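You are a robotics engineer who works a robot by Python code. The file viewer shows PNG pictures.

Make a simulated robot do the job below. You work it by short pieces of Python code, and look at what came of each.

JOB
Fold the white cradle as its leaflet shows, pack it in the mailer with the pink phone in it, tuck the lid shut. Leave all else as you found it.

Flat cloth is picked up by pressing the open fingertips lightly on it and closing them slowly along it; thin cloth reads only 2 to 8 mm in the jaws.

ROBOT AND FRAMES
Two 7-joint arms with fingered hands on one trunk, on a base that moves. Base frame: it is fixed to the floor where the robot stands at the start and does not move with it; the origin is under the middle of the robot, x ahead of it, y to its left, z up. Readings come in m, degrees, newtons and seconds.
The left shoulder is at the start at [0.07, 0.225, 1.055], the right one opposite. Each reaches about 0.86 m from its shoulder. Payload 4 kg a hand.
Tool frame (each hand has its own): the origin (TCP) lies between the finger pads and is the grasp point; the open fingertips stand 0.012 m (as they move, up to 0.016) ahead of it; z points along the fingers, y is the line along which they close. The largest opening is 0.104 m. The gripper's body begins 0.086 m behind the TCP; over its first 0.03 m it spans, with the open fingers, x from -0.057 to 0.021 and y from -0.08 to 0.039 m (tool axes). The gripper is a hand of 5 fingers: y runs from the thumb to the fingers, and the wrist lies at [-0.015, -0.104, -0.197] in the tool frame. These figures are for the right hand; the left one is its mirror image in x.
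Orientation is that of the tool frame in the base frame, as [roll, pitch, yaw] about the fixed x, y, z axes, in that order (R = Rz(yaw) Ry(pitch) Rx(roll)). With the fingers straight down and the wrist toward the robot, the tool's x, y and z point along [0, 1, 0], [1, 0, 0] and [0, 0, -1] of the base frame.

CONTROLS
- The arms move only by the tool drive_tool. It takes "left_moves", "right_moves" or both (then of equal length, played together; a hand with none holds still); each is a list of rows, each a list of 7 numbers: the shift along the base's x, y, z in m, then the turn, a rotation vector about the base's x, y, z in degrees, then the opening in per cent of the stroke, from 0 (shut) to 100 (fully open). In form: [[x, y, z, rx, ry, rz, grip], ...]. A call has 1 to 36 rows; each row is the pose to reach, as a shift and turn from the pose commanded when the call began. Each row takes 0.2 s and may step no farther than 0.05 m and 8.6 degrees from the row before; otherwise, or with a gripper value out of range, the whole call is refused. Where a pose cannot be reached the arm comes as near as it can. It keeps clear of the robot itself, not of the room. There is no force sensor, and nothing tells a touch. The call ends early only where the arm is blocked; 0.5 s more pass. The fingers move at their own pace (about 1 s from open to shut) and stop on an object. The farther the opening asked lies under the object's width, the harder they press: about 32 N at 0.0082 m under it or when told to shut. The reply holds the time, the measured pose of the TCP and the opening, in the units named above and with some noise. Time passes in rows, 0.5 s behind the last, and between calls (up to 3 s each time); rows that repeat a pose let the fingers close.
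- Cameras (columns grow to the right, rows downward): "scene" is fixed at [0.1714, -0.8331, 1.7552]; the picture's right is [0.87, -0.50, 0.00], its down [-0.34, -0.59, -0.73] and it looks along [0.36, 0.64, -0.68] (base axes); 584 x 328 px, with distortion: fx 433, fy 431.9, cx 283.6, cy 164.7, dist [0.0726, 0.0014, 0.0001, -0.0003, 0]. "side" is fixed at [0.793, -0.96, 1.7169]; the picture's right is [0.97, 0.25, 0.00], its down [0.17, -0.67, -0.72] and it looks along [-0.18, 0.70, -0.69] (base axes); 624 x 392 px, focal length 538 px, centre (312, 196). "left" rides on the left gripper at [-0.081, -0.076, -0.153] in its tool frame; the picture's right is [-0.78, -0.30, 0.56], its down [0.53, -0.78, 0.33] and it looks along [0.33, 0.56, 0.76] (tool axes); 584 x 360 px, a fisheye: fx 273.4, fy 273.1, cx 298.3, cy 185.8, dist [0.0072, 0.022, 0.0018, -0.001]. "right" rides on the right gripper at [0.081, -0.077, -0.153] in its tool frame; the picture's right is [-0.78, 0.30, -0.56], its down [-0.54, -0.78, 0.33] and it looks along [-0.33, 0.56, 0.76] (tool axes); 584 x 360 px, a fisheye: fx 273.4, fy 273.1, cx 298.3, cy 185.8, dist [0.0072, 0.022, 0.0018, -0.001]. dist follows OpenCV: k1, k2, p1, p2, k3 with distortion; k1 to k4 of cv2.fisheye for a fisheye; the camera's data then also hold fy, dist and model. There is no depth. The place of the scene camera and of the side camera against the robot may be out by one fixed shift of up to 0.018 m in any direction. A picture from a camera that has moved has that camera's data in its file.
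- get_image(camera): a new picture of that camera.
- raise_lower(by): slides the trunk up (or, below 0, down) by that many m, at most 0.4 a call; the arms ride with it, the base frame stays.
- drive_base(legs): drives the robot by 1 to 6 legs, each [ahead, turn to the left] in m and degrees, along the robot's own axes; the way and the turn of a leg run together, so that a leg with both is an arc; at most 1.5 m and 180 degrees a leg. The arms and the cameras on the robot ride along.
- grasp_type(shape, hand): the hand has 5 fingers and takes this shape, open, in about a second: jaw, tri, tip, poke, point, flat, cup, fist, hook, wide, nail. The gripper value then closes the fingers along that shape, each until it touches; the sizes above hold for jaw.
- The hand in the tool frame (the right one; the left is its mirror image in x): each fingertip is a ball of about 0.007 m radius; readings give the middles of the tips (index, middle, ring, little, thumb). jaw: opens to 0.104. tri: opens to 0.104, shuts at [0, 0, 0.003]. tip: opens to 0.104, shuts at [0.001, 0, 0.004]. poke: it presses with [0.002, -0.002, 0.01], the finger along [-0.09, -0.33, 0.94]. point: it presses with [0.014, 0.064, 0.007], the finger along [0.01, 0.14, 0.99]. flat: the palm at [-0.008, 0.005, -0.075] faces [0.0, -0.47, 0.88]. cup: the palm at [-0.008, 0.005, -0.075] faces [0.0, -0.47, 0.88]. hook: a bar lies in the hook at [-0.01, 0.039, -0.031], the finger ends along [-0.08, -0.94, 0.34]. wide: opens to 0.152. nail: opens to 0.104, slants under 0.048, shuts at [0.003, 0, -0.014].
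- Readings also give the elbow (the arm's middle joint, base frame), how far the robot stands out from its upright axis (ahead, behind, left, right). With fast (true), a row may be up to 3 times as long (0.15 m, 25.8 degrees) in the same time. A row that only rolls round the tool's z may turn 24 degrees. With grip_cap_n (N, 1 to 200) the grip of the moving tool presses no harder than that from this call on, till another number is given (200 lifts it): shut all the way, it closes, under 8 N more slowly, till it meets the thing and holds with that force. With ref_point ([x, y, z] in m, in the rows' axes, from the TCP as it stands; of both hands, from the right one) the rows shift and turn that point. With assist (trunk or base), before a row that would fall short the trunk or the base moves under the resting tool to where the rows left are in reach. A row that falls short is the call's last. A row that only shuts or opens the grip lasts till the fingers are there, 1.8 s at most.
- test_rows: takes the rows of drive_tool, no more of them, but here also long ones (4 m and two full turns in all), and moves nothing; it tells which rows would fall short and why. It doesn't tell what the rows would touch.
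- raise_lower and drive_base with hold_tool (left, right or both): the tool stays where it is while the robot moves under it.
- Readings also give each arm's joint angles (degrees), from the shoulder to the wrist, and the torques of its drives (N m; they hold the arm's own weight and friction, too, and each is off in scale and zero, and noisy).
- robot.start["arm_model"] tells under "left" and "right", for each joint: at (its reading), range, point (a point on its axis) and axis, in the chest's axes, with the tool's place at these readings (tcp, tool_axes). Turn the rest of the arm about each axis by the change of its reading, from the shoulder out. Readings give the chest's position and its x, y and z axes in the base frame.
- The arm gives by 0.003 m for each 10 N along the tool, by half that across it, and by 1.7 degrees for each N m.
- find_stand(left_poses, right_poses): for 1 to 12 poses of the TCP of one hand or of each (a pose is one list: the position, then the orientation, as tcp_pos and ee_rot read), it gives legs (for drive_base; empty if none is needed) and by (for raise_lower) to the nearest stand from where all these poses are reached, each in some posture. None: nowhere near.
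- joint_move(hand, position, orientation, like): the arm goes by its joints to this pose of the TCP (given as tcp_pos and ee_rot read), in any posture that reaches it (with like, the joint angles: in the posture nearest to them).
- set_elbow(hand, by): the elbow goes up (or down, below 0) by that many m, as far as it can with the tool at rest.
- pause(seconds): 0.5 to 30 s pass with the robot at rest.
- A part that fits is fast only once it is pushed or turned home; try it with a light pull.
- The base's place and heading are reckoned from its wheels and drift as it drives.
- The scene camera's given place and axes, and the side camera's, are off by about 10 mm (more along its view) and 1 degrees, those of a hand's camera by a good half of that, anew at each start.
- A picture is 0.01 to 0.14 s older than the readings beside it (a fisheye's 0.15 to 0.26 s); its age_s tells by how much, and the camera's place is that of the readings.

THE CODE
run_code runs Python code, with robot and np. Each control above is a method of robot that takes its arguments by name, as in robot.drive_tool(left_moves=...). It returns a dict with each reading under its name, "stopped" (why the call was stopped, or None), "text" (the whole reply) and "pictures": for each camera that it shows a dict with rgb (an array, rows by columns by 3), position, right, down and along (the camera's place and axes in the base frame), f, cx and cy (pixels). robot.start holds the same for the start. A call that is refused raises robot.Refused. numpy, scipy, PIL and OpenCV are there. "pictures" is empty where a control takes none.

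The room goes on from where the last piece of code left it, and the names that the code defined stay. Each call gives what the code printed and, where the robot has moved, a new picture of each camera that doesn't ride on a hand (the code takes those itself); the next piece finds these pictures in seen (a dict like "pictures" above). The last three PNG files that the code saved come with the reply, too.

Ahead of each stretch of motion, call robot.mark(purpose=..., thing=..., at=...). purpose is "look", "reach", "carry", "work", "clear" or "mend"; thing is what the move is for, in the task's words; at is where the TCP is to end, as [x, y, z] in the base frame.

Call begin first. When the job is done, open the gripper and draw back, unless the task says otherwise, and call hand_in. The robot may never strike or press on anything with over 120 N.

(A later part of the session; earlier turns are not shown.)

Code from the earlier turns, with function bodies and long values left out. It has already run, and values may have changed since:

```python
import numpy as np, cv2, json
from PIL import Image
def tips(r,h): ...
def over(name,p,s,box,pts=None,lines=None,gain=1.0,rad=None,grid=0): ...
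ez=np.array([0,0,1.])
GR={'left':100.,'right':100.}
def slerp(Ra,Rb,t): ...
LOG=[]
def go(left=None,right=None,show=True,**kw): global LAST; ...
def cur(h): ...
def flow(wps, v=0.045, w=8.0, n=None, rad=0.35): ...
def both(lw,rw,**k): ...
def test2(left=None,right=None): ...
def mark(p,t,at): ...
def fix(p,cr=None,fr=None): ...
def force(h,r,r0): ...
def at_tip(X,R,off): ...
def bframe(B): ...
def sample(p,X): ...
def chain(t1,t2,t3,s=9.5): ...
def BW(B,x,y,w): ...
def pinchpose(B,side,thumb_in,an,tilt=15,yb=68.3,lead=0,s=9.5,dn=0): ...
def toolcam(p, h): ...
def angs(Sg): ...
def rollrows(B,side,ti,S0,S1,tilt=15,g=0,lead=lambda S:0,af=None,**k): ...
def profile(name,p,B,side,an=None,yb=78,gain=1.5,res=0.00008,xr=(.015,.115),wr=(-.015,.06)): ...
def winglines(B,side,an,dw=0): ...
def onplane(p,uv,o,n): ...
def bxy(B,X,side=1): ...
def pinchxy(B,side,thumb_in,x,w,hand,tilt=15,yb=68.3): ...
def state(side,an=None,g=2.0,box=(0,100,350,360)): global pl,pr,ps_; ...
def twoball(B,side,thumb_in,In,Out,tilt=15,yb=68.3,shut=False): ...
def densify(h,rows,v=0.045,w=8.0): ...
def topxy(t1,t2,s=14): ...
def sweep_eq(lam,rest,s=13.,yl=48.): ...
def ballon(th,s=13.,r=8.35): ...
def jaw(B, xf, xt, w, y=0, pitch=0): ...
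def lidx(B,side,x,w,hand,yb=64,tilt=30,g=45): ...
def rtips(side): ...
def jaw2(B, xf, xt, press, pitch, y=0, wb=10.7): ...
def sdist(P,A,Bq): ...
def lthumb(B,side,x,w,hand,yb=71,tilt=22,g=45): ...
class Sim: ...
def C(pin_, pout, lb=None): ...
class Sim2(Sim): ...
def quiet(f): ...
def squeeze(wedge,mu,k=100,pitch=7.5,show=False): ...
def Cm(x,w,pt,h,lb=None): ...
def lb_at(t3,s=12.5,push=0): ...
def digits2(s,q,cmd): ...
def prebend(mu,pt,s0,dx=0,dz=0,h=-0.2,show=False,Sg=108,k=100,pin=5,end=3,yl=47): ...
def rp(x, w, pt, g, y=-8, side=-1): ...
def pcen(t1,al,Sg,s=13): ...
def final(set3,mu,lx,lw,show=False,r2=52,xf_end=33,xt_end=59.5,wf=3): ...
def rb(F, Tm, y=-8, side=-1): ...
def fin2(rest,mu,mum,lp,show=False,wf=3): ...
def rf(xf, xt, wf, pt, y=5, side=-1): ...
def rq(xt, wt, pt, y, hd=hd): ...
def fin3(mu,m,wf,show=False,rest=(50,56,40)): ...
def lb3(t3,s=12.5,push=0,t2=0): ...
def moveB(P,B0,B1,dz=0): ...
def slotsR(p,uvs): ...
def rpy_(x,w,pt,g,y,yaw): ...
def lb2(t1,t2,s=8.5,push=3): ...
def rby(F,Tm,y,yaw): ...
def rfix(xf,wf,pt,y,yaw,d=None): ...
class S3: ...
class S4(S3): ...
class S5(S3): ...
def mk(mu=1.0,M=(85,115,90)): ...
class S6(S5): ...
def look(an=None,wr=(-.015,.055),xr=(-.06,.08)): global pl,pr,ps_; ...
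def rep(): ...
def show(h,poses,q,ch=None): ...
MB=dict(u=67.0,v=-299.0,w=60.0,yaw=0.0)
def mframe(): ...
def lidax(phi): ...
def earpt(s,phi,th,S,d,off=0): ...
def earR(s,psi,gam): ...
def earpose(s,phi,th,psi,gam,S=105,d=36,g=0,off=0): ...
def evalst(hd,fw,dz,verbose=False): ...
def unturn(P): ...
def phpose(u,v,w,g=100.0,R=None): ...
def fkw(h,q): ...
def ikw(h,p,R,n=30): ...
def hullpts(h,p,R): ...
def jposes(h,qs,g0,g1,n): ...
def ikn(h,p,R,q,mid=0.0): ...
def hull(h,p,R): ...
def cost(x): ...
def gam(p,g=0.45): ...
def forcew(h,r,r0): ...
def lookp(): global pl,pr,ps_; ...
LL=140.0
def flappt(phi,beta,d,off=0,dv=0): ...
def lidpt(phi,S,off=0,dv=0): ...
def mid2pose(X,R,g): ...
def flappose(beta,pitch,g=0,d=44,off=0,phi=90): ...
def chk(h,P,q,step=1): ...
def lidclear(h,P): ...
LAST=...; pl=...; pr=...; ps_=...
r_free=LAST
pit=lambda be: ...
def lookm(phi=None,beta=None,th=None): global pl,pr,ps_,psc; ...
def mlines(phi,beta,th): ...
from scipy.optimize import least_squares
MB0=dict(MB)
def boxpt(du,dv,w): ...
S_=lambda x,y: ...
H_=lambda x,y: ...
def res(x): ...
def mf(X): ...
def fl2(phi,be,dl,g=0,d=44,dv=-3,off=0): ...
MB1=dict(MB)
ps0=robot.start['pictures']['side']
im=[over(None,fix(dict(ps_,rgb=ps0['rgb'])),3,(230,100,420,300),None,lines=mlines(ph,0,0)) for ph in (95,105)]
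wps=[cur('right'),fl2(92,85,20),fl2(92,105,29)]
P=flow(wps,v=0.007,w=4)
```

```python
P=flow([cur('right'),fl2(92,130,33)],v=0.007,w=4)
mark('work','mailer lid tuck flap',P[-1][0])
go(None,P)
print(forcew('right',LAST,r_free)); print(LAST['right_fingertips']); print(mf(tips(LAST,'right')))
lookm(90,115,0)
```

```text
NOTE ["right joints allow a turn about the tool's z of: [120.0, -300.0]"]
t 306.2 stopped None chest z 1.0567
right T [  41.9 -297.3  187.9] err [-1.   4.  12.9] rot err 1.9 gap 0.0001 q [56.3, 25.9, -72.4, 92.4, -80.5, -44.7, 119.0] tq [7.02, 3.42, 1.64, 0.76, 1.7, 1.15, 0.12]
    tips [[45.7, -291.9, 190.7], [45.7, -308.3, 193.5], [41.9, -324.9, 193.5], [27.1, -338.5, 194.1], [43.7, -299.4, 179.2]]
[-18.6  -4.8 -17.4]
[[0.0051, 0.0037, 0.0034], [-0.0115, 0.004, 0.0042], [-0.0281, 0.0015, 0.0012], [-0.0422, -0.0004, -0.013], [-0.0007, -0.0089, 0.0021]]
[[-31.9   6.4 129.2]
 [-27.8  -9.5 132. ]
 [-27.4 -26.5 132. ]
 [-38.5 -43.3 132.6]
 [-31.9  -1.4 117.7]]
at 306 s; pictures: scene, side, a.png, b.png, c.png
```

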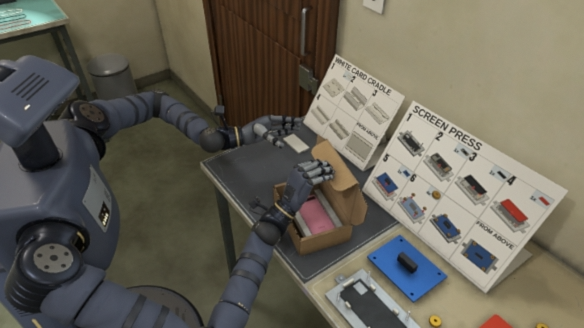

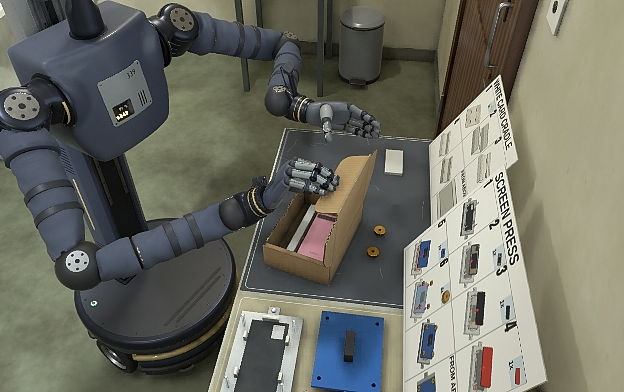

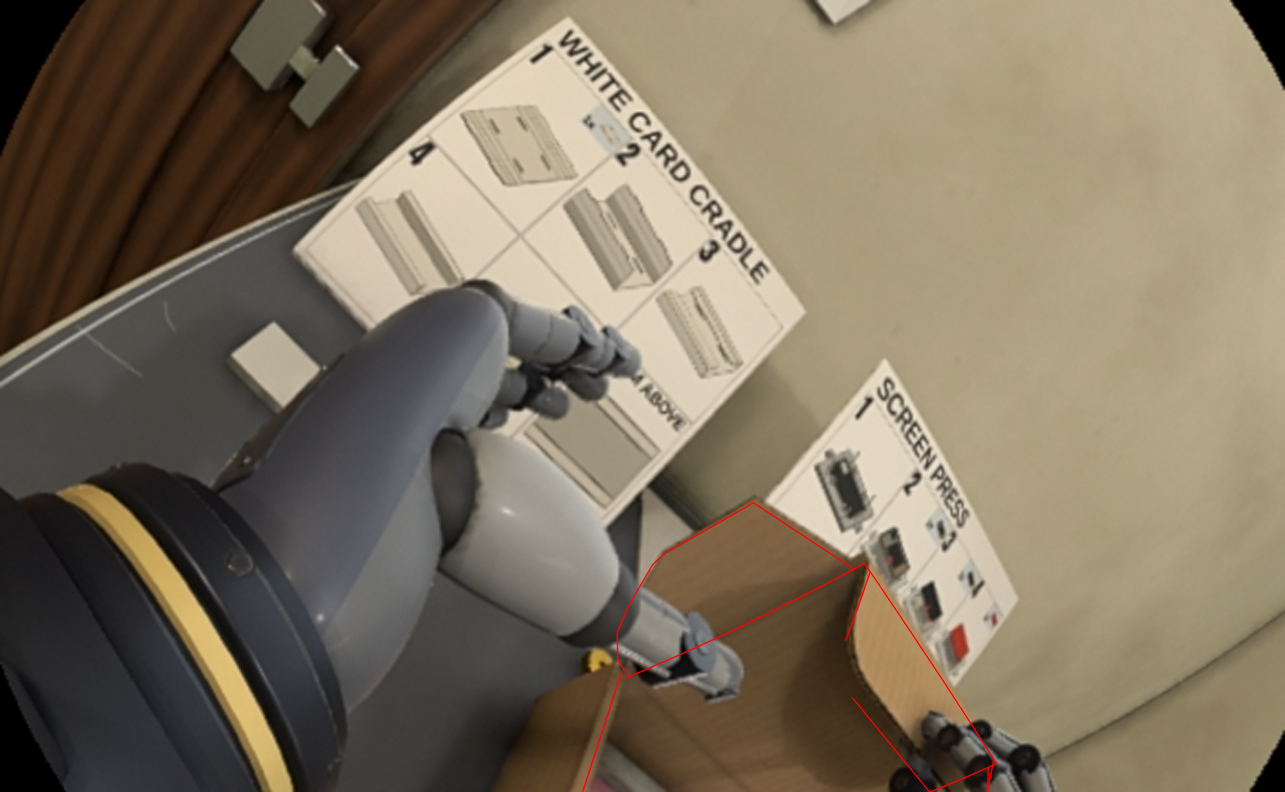

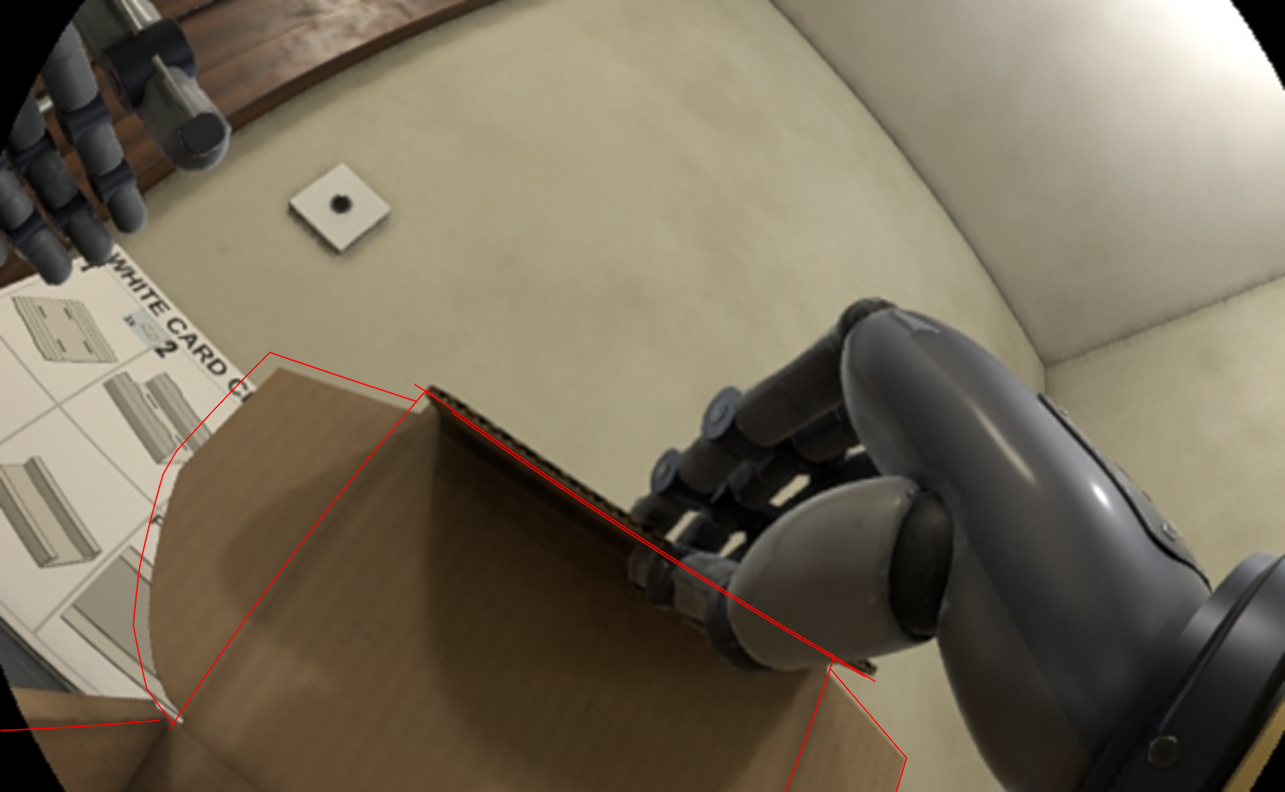

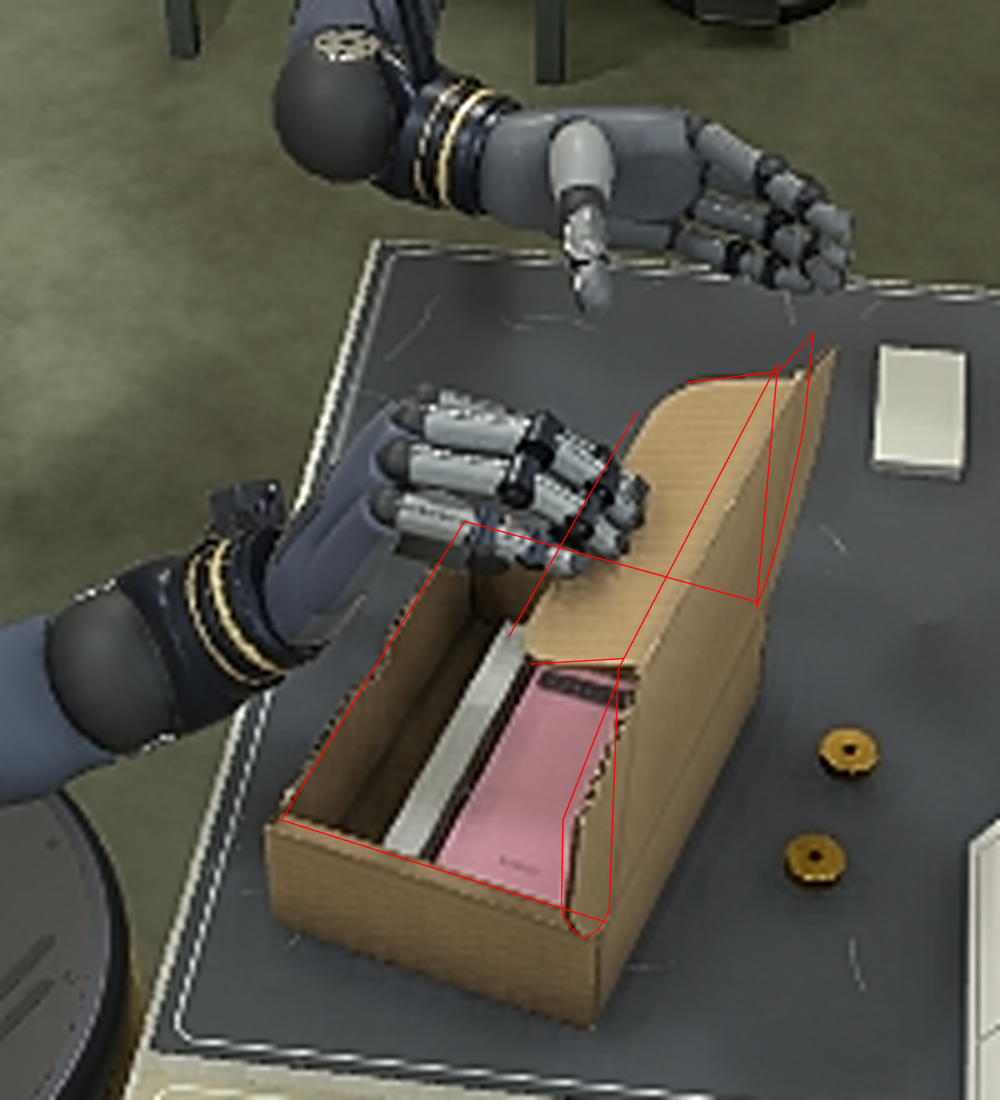

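```python
MB.update(yaw=-15.0)
o,a,b=mframe()
def mp(da,db,dz): 
    o,a,b=mframe(); return o+(da*a+db*b+dz*ez)/1000
rel=[cur('right'),fl2(91,100,27,g=18),fl2(90,62,12,g=28)]
p2=fl2(90,60,10,g=35,d=88,dv=-10)
RS=earpose(-1,90,0,30,0,d=95,g=60); LS=earpose(1,90,0,30,0,d=95,g=60)
rw=[rel[-1],p2,(mp(-100,-130,160),slerp(p2[1],RS[1],0.55),50),(mp(-45,-200,112),slerp(p2[1],RS[1],0.92),60),RS]
PR=flow(rel,v=0.014,w=6)+flow(rw,v=0.04,w=8)
print(len(PR))
PL=[cur('left')]*(len(PR)-10)+flow([cur('left'),LS],n=10)
test2(PL,PR)
qR=np.array(LAST['right_joint angles']); qL=np.array(LAST['left_joint angles'])
qR2=chk('right',PR,qR,4); qL2=chk('left',PL[-10:],qL,5)
def earpath(s): return [earpose(s,90,0,30,0,d=95,g=60),earpose(s,90,0,30,0),earpose(s,90,30,55,0),earpose(s,85,65,75,0),earpose(s,70,100,72,5),earpose(s,46,100,66,10)]
for s,h,q in ((1,'left',qL2),(-1,'right',qR2)): chk(h,flow(earpath(s),v=0.02,w=8),q,3)
for k in range(1,6):
    test2([LS]+earpath(1)[1:k+1],[rw[1],rw[2],RS][-1:]+earpath(-1)[1:k+1])
```

```text
21
21 rows: every row is in reach
r [  40.2 -300.5  180.1] [ 55.  26. -71.  95. -76. -43. 115.] e 0.0000 m 49 wrist [-166. -319.   95.] elbow [-424. -492.   83.]
r [  34.2 -298.6  218.9] [ 64.  30. -69. 106. -28. -43.  83.] e 0.0000 m 38 wrist [-188. -313.  195.] elbow [-416. -514.  130.]
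r [ -13.  -316.4  242.2] [ 66.  38. -64. 117. -10. -47.  82.] e 0.0000 m 27 wrist [-236. -336.  238.] elbow [-449. -544.  150.]
r [ -43.  -379.8  227.5] [ 55.  48. -51. 117.   5. -35.  99.] e 0.0000 m 27 wrist [-264. -417.  228.] elbow [-519. -564.  129.]
r [ -37.5 -447.1  197.2] [ 49.  52. -45. 105.  27. -18. 105.] e 0.0000 m 39 wrist [-254. -502.  193.] elbow [-549. -567.  120.]
r [  23.9 -489.7  166.5] [ 70.  49. -76.  82.  60.   4. 107.] e 0.0000 m 62 wrist [-189. -555.  152.] elbow [-499. -573.  175.]
l [  69.9 -110.6  166.5] [ 24.  40. -29. 124. -16. -55. 146.] e 0.0002 m 20 wrist [-118.   11.  152.] elbow [-214.  276.   22.]
l [ 100.9 -116.9  166.5] [ 20.  26. -11. 116.   8. -40. 113.] e 0.0000 m 28 wrist [-67.  30. 152.] elbow [-241.  221.  -21.]
l [ 122.7 -121.2  166.5] [ 24.  29. -10. 109.  23. -35. 102.] e 0.0000 m 35 wrist [-29.  42. 152.] elbow [-223.  226.   -8.]
l [ 120.1 -130.7  166.5] [ 24.  26. -10. 109.  22. -36. 101.] e 0.0000 m 35 wrist [-32.  33. 152.] elbow [-224.  213.  -13.]
l [ 104.2 -177.   166.5] [ 24.  12. -10. 110.   6. -41. 100.] e 0.0000 m 34 wrist [-60. -26. 152.] elbow [-247.  136.  -36.]
l [  83.6 -180.5  166. ] [ 21.  -5. -16. 113. -40. -52. 118.] e 0.0000 m 18 wrist [-127. -105.  151.] elbow [-304.   53.  -49.]
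l [  47.  -194.5  157.4] [ 24.  -7. -31. 107. -64. -75. 136.] e 0.0000 m 16 wrist [-176. -182.  150.] elbow [-294.   35.  -40.]
l [   5.6 -196.4  120.5] [ 18.  -4. -35. 116. -57. -78. 131.] e 0.0000 m 19 wrist [-214. -158.  140.] elbow [-317.   60.  -55.]
l [  -0.4 -194.8  113. ] [ 17.  -4. -35. 117. -55. -78. 130.] e 0.0000 m 19 wrist [-219. -152.  137.] elbow [-324.   65.  -59.]
r [  26.5 -480.2  166.5] [ 66.  48. -71.  83.  62.   1. 103.] e 0.0000 m 61 wrist [-187. -546.  152.] elbow [-496. -569.  162.]
r [  35.8 -432.2  166.5] [ 44.  32. -35.  91.  39. -21. 100.] e 0.0000 m 53 wrist [-182. -481.  152.] elbow [-476. -504.   55.]
r [  19.8 -418.8  166. ] [ 28.   4. -15. 104. -10. -42. 108.] e 0.0000 m 27 wrist [-200. -379.  151.] elbow [-451. -356.  -31.]
r [  -5.  -388.5  157.4] [ 24.  -4. -23. 108. -42. -56. 124.] e 0.0000 m 19 wrist [-205. -288.  150.] elbow [-449. -300.  -42.]
r [ -39.9 -366.1  120.5] [ 19.   2. -26. 117. -30. -62. 119.] e 0.0000 m 25 wrist [-249. -289.  140.] elbow [-488. -321.  -56.]
r [ -45.9 -364.5  113. ] [ 18.   3. -26. 118. -28. -62. 118.] e 0.0000 m 26 wrist [-256. -292.  137.] elbow [-496. -323.  -58.]
2 rows: every row is in reach
3 rows: every row is in reach
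4 rows: every row is in reach
5 rows: every row is in reach
6 rows: every row is in reach
at 306 s; pictures: scene, side
```

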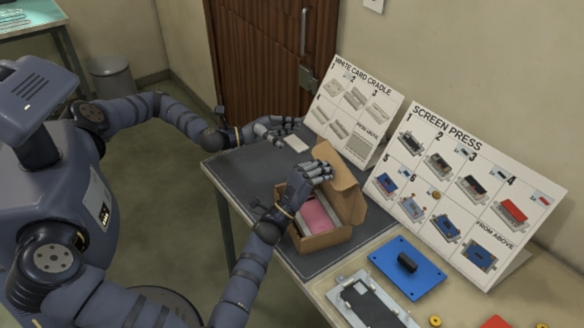

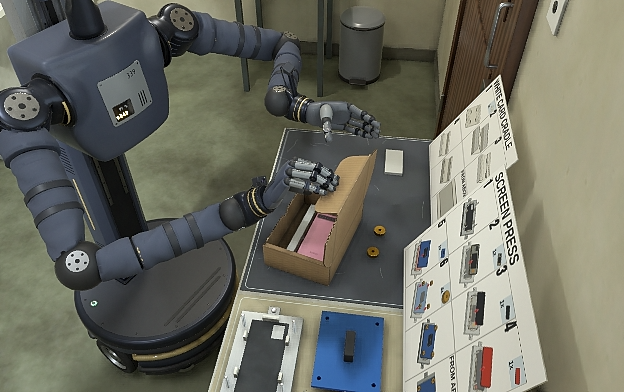

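```python
n0=len(flow(rel,v=0.014,w=6))
mark('reach','mailer lid ears',RS[0])
go(PL,PR)
r_free2=LAST
lookm(90,60,0)
```

```text
NOTE ["left joints allow a turn about the tool's z of: [360.0, -170.0]", "right joints allow a turn about the tool's z of: [20.0, -80.0]"]
t 311.1 stopped None chest z 1.0546
left T [ 122.5 -121.2  166.4] err [-0.2  0.1 -0.1] rot err 0.2 gap 0.0627 q [40.2, 53.5, -43.6, 108.6, -5.5, -29.7, 157.7] tq [12.12, 7.39, 6.65, 2.66, -0.41, 0.46, -0.12]
    tips [[160.5, -115.2, 172.4], [160.5, -116.0, 155.9], [159.9, -111.0, 139.7], [159.1, -98.5, 123.4], [85.5, -134.2, 165.9]]
right T [  24.2 -491.2  168.2] err [ 0.3 -1.5  1.7] rot err 0.5 gap 0.0615 q [68.2, 48.5, -73.3, 81.4, 34.6, 2.7, 130.9] tq [16.34, 4.08, 8.54, 3.18, -0.23, 0.77, -0.22]
    tips [[54.0, -515.1, 173.9], [53.5, -515.6, 157.7], [52.7, -519.0, 141.5], [44.4, -529.2, 124.4], [-1.5, -461.9, 168.0]]
at 311 s; pictures: scene, side, a.png, b.png, c.png
```

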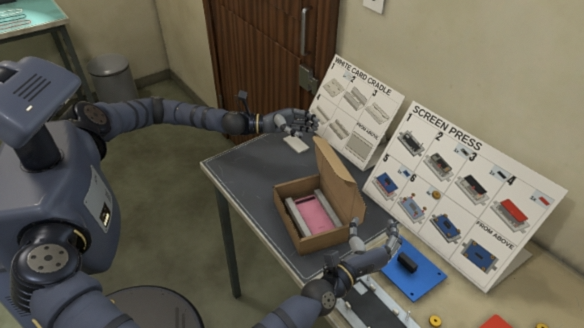

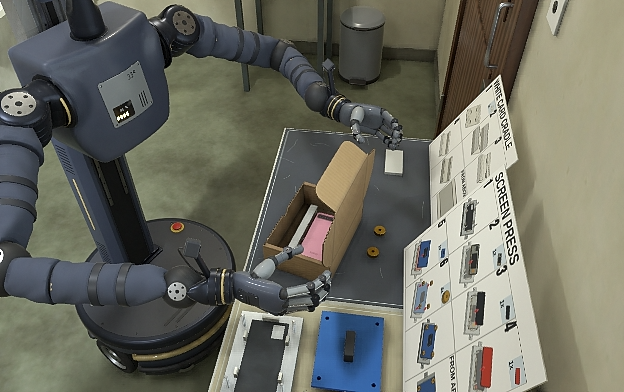

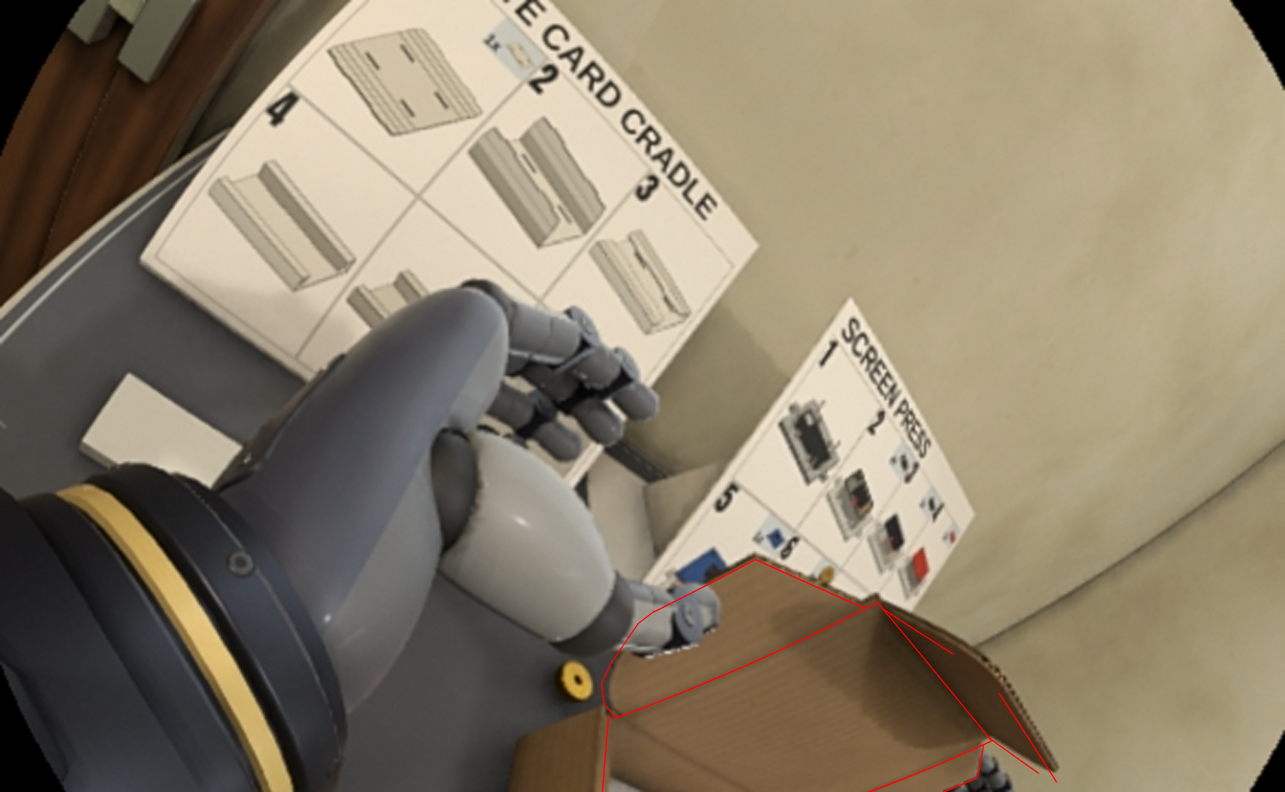

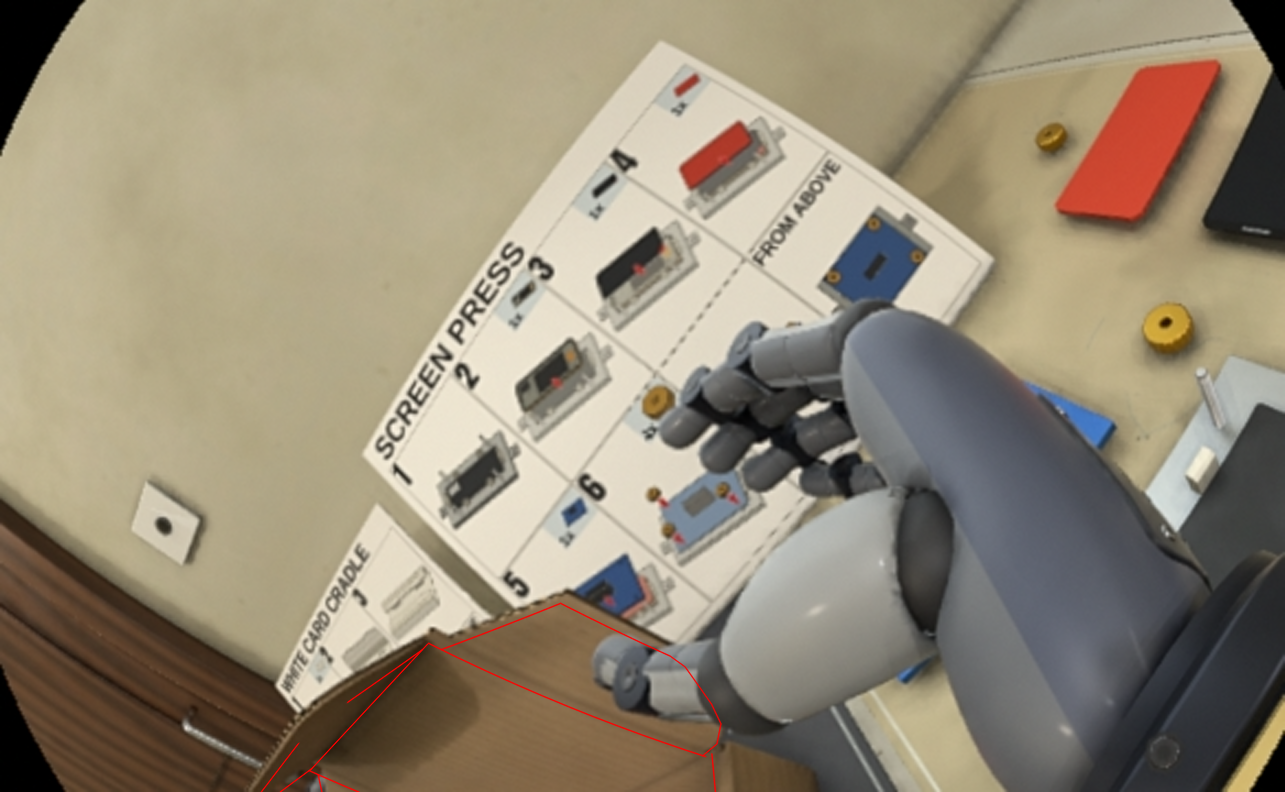

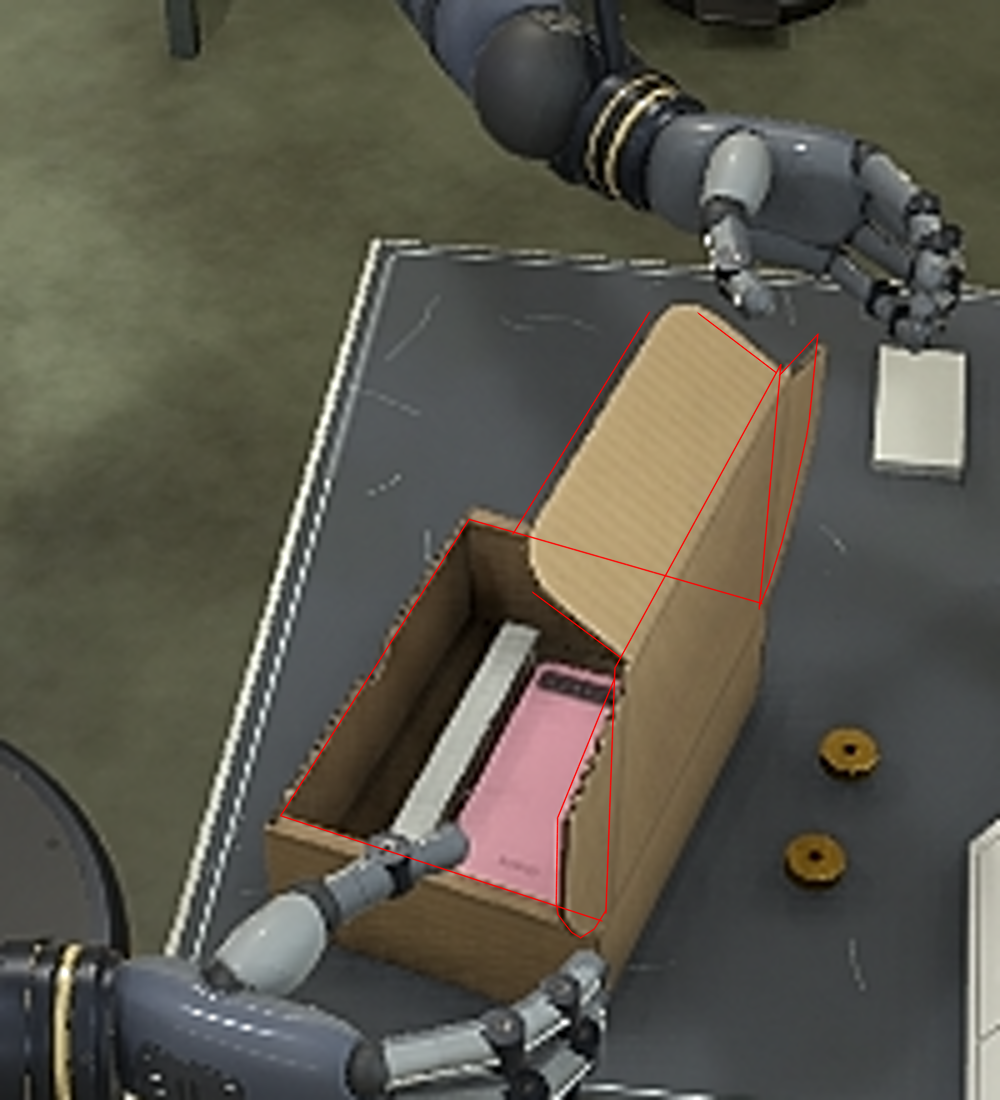

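```python
obs=[('s',lambda P:earpt(1,P[0],0,115.5,54),S_(825,345)),('s',lambda P:lidpt(P[0],LL,0,92.7),S_(786,375)),('s',lambda P:earpt(-1,P[0],0,115.5,54),S_(567,818)),('s',lambda P:lidpt(P[0],LL,0,-92.7),S_(622,660)),
('l',lambda P:earpt(1,P[0],0,115.5,54),H_(753,557)),('l',lambda P:lidpt(P[0],LL,0,92.7),H_(877,597)),('r',lambda P:earpt(-1,P[0],0,115.5,54),H_(568,593)),('r',lambda P:lidpt(P[0],LL,0,-92.7),H_(432,631)),
('l',lambda P:lidpt(P[0],0,0,96),H_(610,708)),('r',lambda P:lidpt(P[0],0,0,-96),H_(716,748))]
cams={'s':fix(ps_),'l':fix(pl),'r':fix(pr)}
s=least_squares(res,[75,-305,-15,90]); print(s.x); print(np.round(res(s.x).reshape(-1,2),1))
seenS={}
for r in LOG:
    for h in ('left','right'):
        k=(h,r.get(h+'_shape'),int(round(r.get(h+'_finger_gap',0)*100)))
        if k[1]!='jaw' and k not in seenS: seenS[k]=r[h+'_fingertips']
for k in sorted(seenS,key=str): print(k,np.round(np.array(seenS[k])*1000).astype(int).tolist())
```

```text
[  77.3774 -309.0141  -15.2071   90.2724]
[[-0.4 -1.5]
 [ 0.  -1.4]
 [-1.2  0.9]
 [-0.6  2.5]
 [ 1.7 -1.4]
 [-0.4 -0.2]
 [-1.7 -0.6]
 [ 0.   0.6]
 [ 1.   1.3]
 [-1.5 -0.9]]
('left', 'tip', 0) [[-2, 3, 3], [9, -4, -53], [24, -7, -61], [36, -7, -66], [-1, -9, 2]]
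('left', 'tip', 10) [[0, 58, 2], [9, -4, -47], [25, -7, -55], [36, -8, -61], [0, -59, 2]]
('left', 'tip', 2) [[0, 19, 3], [9, -3, -47], [25, -6, -54], [36, -8, -60], [0, -19, 3]]
('left', 'tip', 3) [[-1, 16, 2], [9, -4, -48], [25, -8, -56], [36, -8, -62], [0, -15, 2]]
('left', 'tip', 4) [[0, 25, 3], [8, -4, -47], [26, -7, -56], [37, -9, -62], [0, -32, 2]]
('left', 'tip', 5) [[-1, 30, 4], [8, -4, -47], [25, -8, -54], [37, -9, -62], [0, -31, 3]]
('left', 'tip', 6) [[0, 38, 4], [9, -4, -47], [24, -6, -56], [35, -9, -62], [0, -38, 3]]
('left', 'tip', 7) [[-1, 42, 4], [9, -2, -56], [25, -5, -63], [36, -6, -69], [0, -43, 3]]
('left', 'tip', 8) [[1, 50, 5], [9, -4, -47], [24, -6, -56], [35, -9, -62], [0, -48, 3]]
('left', 'tip', 9) [[1, 44, 6], [8, -4, -48], [24, -7, -55], [36, -8, -62], [0, -47, 5]]
('left', 'wide', 15) [[-6, 83, -14], [11, 78, -11], [28, 76, -12], [46, 71, -31], [2, -83, -14]]
('left', 'wide', 9) [[-6, 51, 5], [10, 51, 3], [27, 53, 0], [44, 52, -16], [0, -52, 3]]
at 311 s; pictures: none, as the robot has not moved
```

```python
mark('reach','mailer lid ears',earpose(-1,90,0,32,0,S=109,d=39)[0])
for h in ('left','right'):
    LAST=robot.grasp_type(shape='tip',hand=h); LOG.append(LAST); GR[h]=100
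def ep(s,phi,th,psi,gam,g=0,inw=0,dn=0,S=109,d=39):
    p,R,g=earpose(s,phi,th,psi,gam,S=S,d=d,g=g); o,a,b=mframe(); return (p-(s*inw*b+dn*ez)/1000,R,g)
PL,PR=both([cur('left'),ep(1,90,0,32,0,g=55,d=55),ep(1,90,0,32,0,g=22)],[cur('right'),ep(-1,90,0,32,0,g=55,d=55),ep(-1,90,0,32,0,g=22)],v=0.015,w=6)
print(len(PL))
if test2(PL,PR):
    go(PL,PR); r_free2=LAST
    print(mf(tips(LAST,'left')),mf(tips(LAST,'right')))
    lookm(90,53,0)
```

```text
5
5 rows: every row is in reach
NOTE ["left joints allow a turn about the tool's z of: [340.0, -130.0]", "right joints allow a turn about the tool's z of: [130.0, -100.0]"]
t 314.5 stopped None chest z 1.0559
left T [ 112.2 -178.   169.2] err [ 1.3  0.6 -1.3] rot err 0.3 gap 0.0273 q [39.3, 40.0, -39.5, 107.4, -5.0, -37.8, 145.9] tq [12.29, 5.76, 6.14, 4.26, -0.47, 0.72, -0.01]
    tips [[132.8, -176.3, 168.4], [94.9, -133.9, 159.4], [90.6, -127.5, 144.8], [86.2, -121.4, 133.2], [89.4, -188.8, 168.9]]
right T [  41.  -438.2  171.1] err [0.8 0.3 0.6] rot err 0.3 gap 0.0313 q [56.9, 40.6, -56.2, 87.1, 27.6, -10.9, 126.7] tq [17.23, 3.75, 7.15, 4.7, -0.18, 1.01, -0.18]
    tips [[58.3, -451.0, 170.7], [4.5, -467.3, 162.2], [-4.4, -471.0, 145.6], [-10.7, -473.3, 134.5], [24.7, -416.7, 170.2]]
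[[ 18.7 142.7 106.9]
 [-29.  173.6  97.9]
 [-34.8 178.7  83.3]
 [-40.7 183.3  71.7]
 [-19.9 119.1 107.4]] [[  18.8 -142.   109.2]
 [ -28.8 -171.8  100.7]
 [ -36.4 -177.8   84.1]
 [ -41.9 -181.7   73. ]
 [ -22.5 -117.7  108.7]]
at 315 s; pictures: scene, side, a.png, b.png, c.png
```

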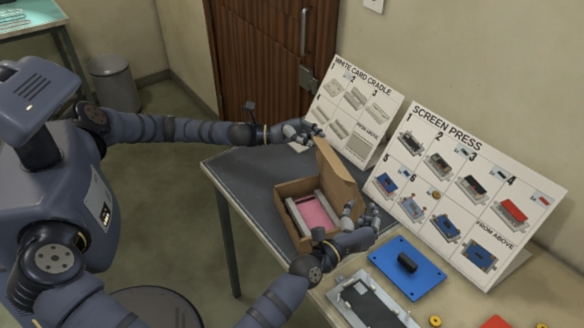

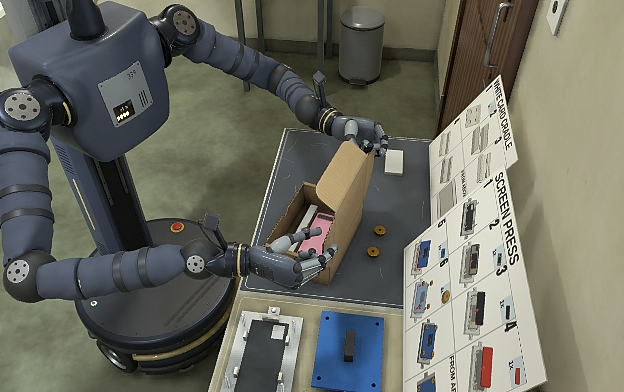

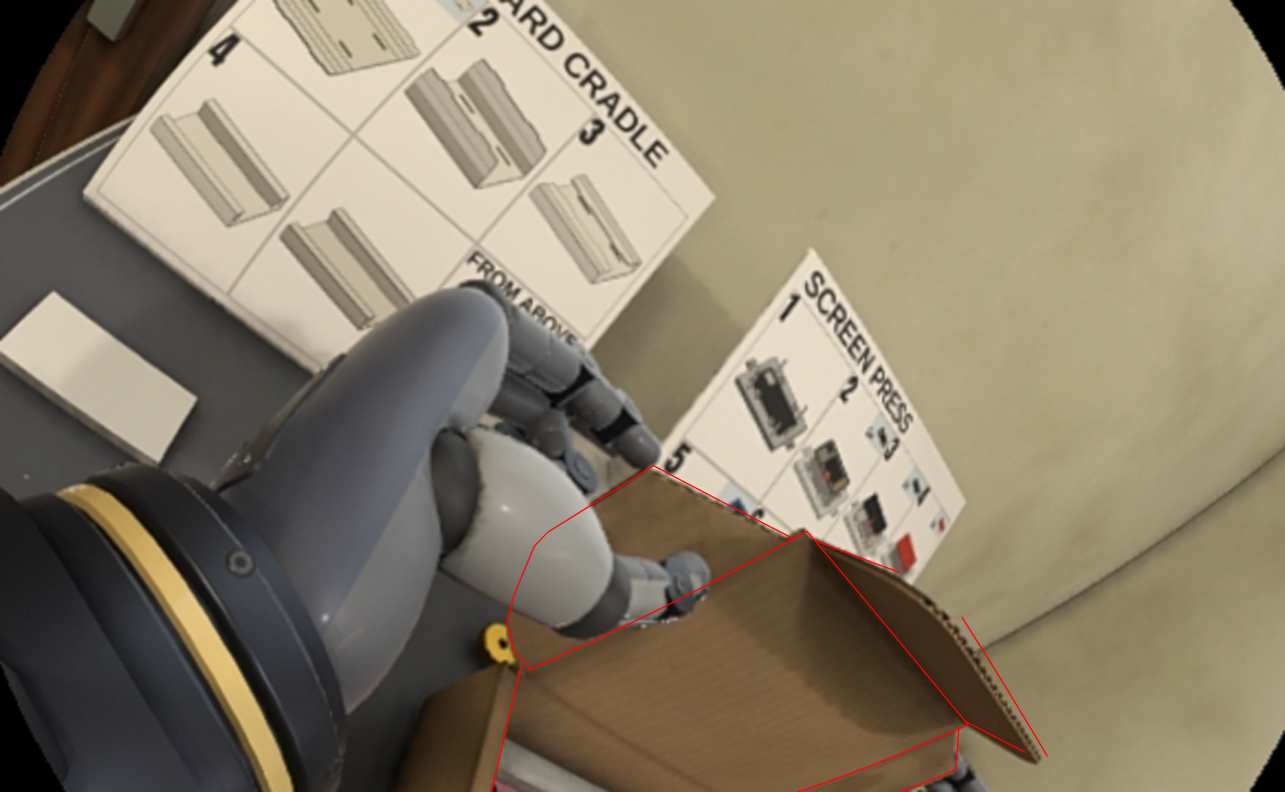

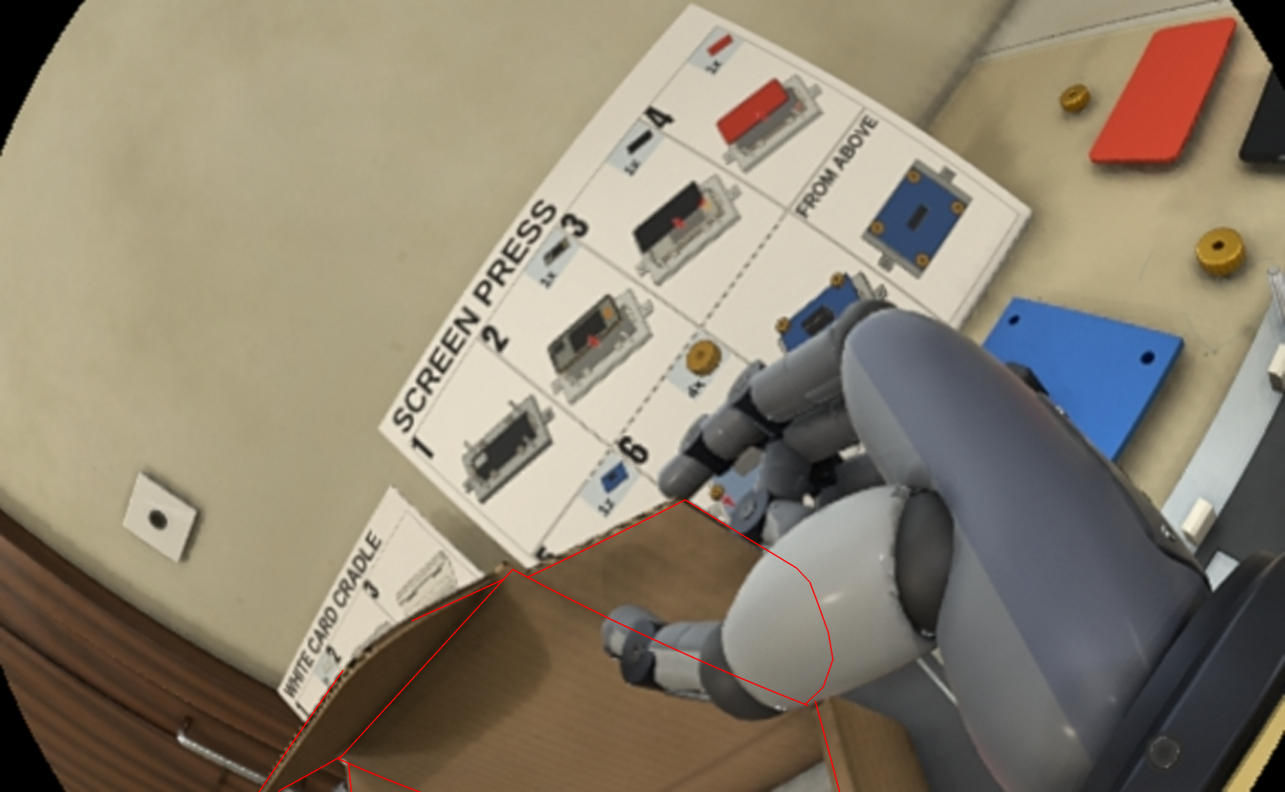

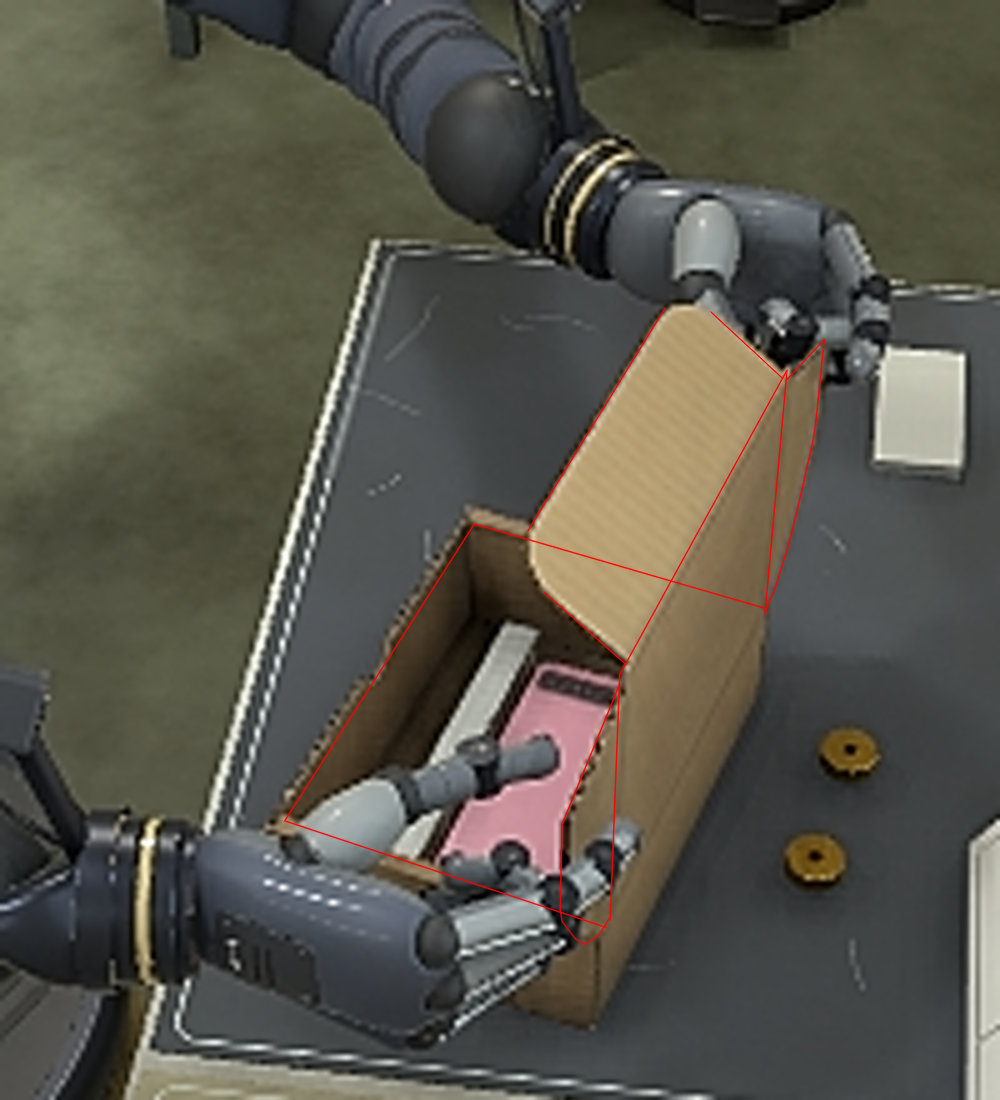

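```python
mark('work','mailer lid ears',ep(-1,82,52,56,0)[0])
go([ep(1,90,0,32,0,g=0)],[ep(-1,90,0,32,0,g=0)],grip_cap_n=26)
print(mf(tips(LAST,'left'))[[0,4]],mf(tips(LAST,'right'))[[0,4]])
r_pin=LAST
def st1(s): return [ep(s,90,0,32,0),ep(s,90,8,41,0,inw=3,dn=3),ep(s,87,28,52,0,inw=5,dn=3.5),ep(s,82,52,58,0,inw=5,dn=3.5)]
PL,PR=both(st1(1),st1(-1),v=0.006,w=4)
print(len(PL))
if test2(PL,PR) and LAST['left_finger_gap']<0.006 and LAST['right_finger_gap']<0.006:
    go(PL,PR)
    print(mf(tips(LAST,'left'))[[0,4]],mf(tips(LAST,'right'))[[0,4]])
    lookm(82,53,52)
```

```text
NOTE ["left joints allow a turn about the tool's z of: [340.0, -130.0]", "right joints allow a turn about the tool's z of: [130.0, -100.0]"]
t 316.3 stopped None chest z 1.0559
left T [ 112.  -180.   170.4] err [ 1.1 -1.4 -0.1] rot err 0.5 gap 0.0002 q [39.4, 40.0, -39.6, 107.4, -4.8, -37.7, 145.9] tq [13.41, 6.51, 7.2, 3.48, -0.76, 0.34, -0.04]
    tips [[115.9, -182.2, 172.2], [93.5, -129.5, 161.1], [87.6, -123.3, 145.6], [85.4, -117.8, 134.6], [104.4, -184.5, 170.3]]
right T [  40.2 -436.   169.9] err [-0.1  2.5 -0.6] rot err 0.4 gap 0.0005 q [57.0, 40.6, -56.4, 87.3, 27.7, -10.8, 126.7] tq [17.82, 6.04, 8.56, 3.22, -0.27, 0.71, -0.11]
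    tips [[43.9, -435.8, 171.3], [-0.1, -468.4, 161.3], [-7.8, -472.3, 145.5], [-14.2, -475.6, 134.4], [35.3, -428.2, 170.0]]
[[  3.9 132.5 110.7]
 [ -6.6 127.3 108.8]] [[   0.9 -131.2  109.8]
 [  -9.4 -126.1  108.5]]
11
11 rows: every row is in reach
NOTE ["left joints allow a turn about the tool's z of: [360.0, -100.0]", "right joints allow a turn about the tool's z of: [140.0, -40.0]"]
t 319.0 stopped None chest z 1.056
left T [  62.4 -182.8  162.7] err [2.1 3.9 1. ] rot err 0.7 gap 0.0001 q [32.9, 19.8, -41.7, 114.9, -37.7, -74.6, 147.0] tq [10.95, -0.56, 1.53, 4.31, 0.14, 1.49, -0.23]
    tips [[66.8, -183.0, 164.5], [20.5, -141.0, 153.2], [14.1, -137.8, 137.8], [10.9, -134.9, 124.5], [58.8, -188.5, 162.4]]
right T [   0.2 -408.1  164.4] err [-0.6 -2.3  2.7] rot err 0.8 gap 0.0001 q [32.6, 20.8, -32.5, 108.5, -18.2, -49.5, 135.9] tq [12.36, -0.16, 1.6, 7.15, -0.18, 1.11, -0.33]
    tips [[3.5, -409.7, 165.8], [-56.6, -422.9, 155.0], [-63.6, -423.0, 139.2], [-68.7, -423.0, 126.9], [-0.7, -400.1, 165.7]]
[[-43.2 118.9 103. ]
 [-49.5 111.4 100.9]] [[ -44.9 -116.5  104.3]
 [ -51.5 -108.3  104.2]]
at 319 s; pictures: scene, side, a.png, b.png, c.png
```

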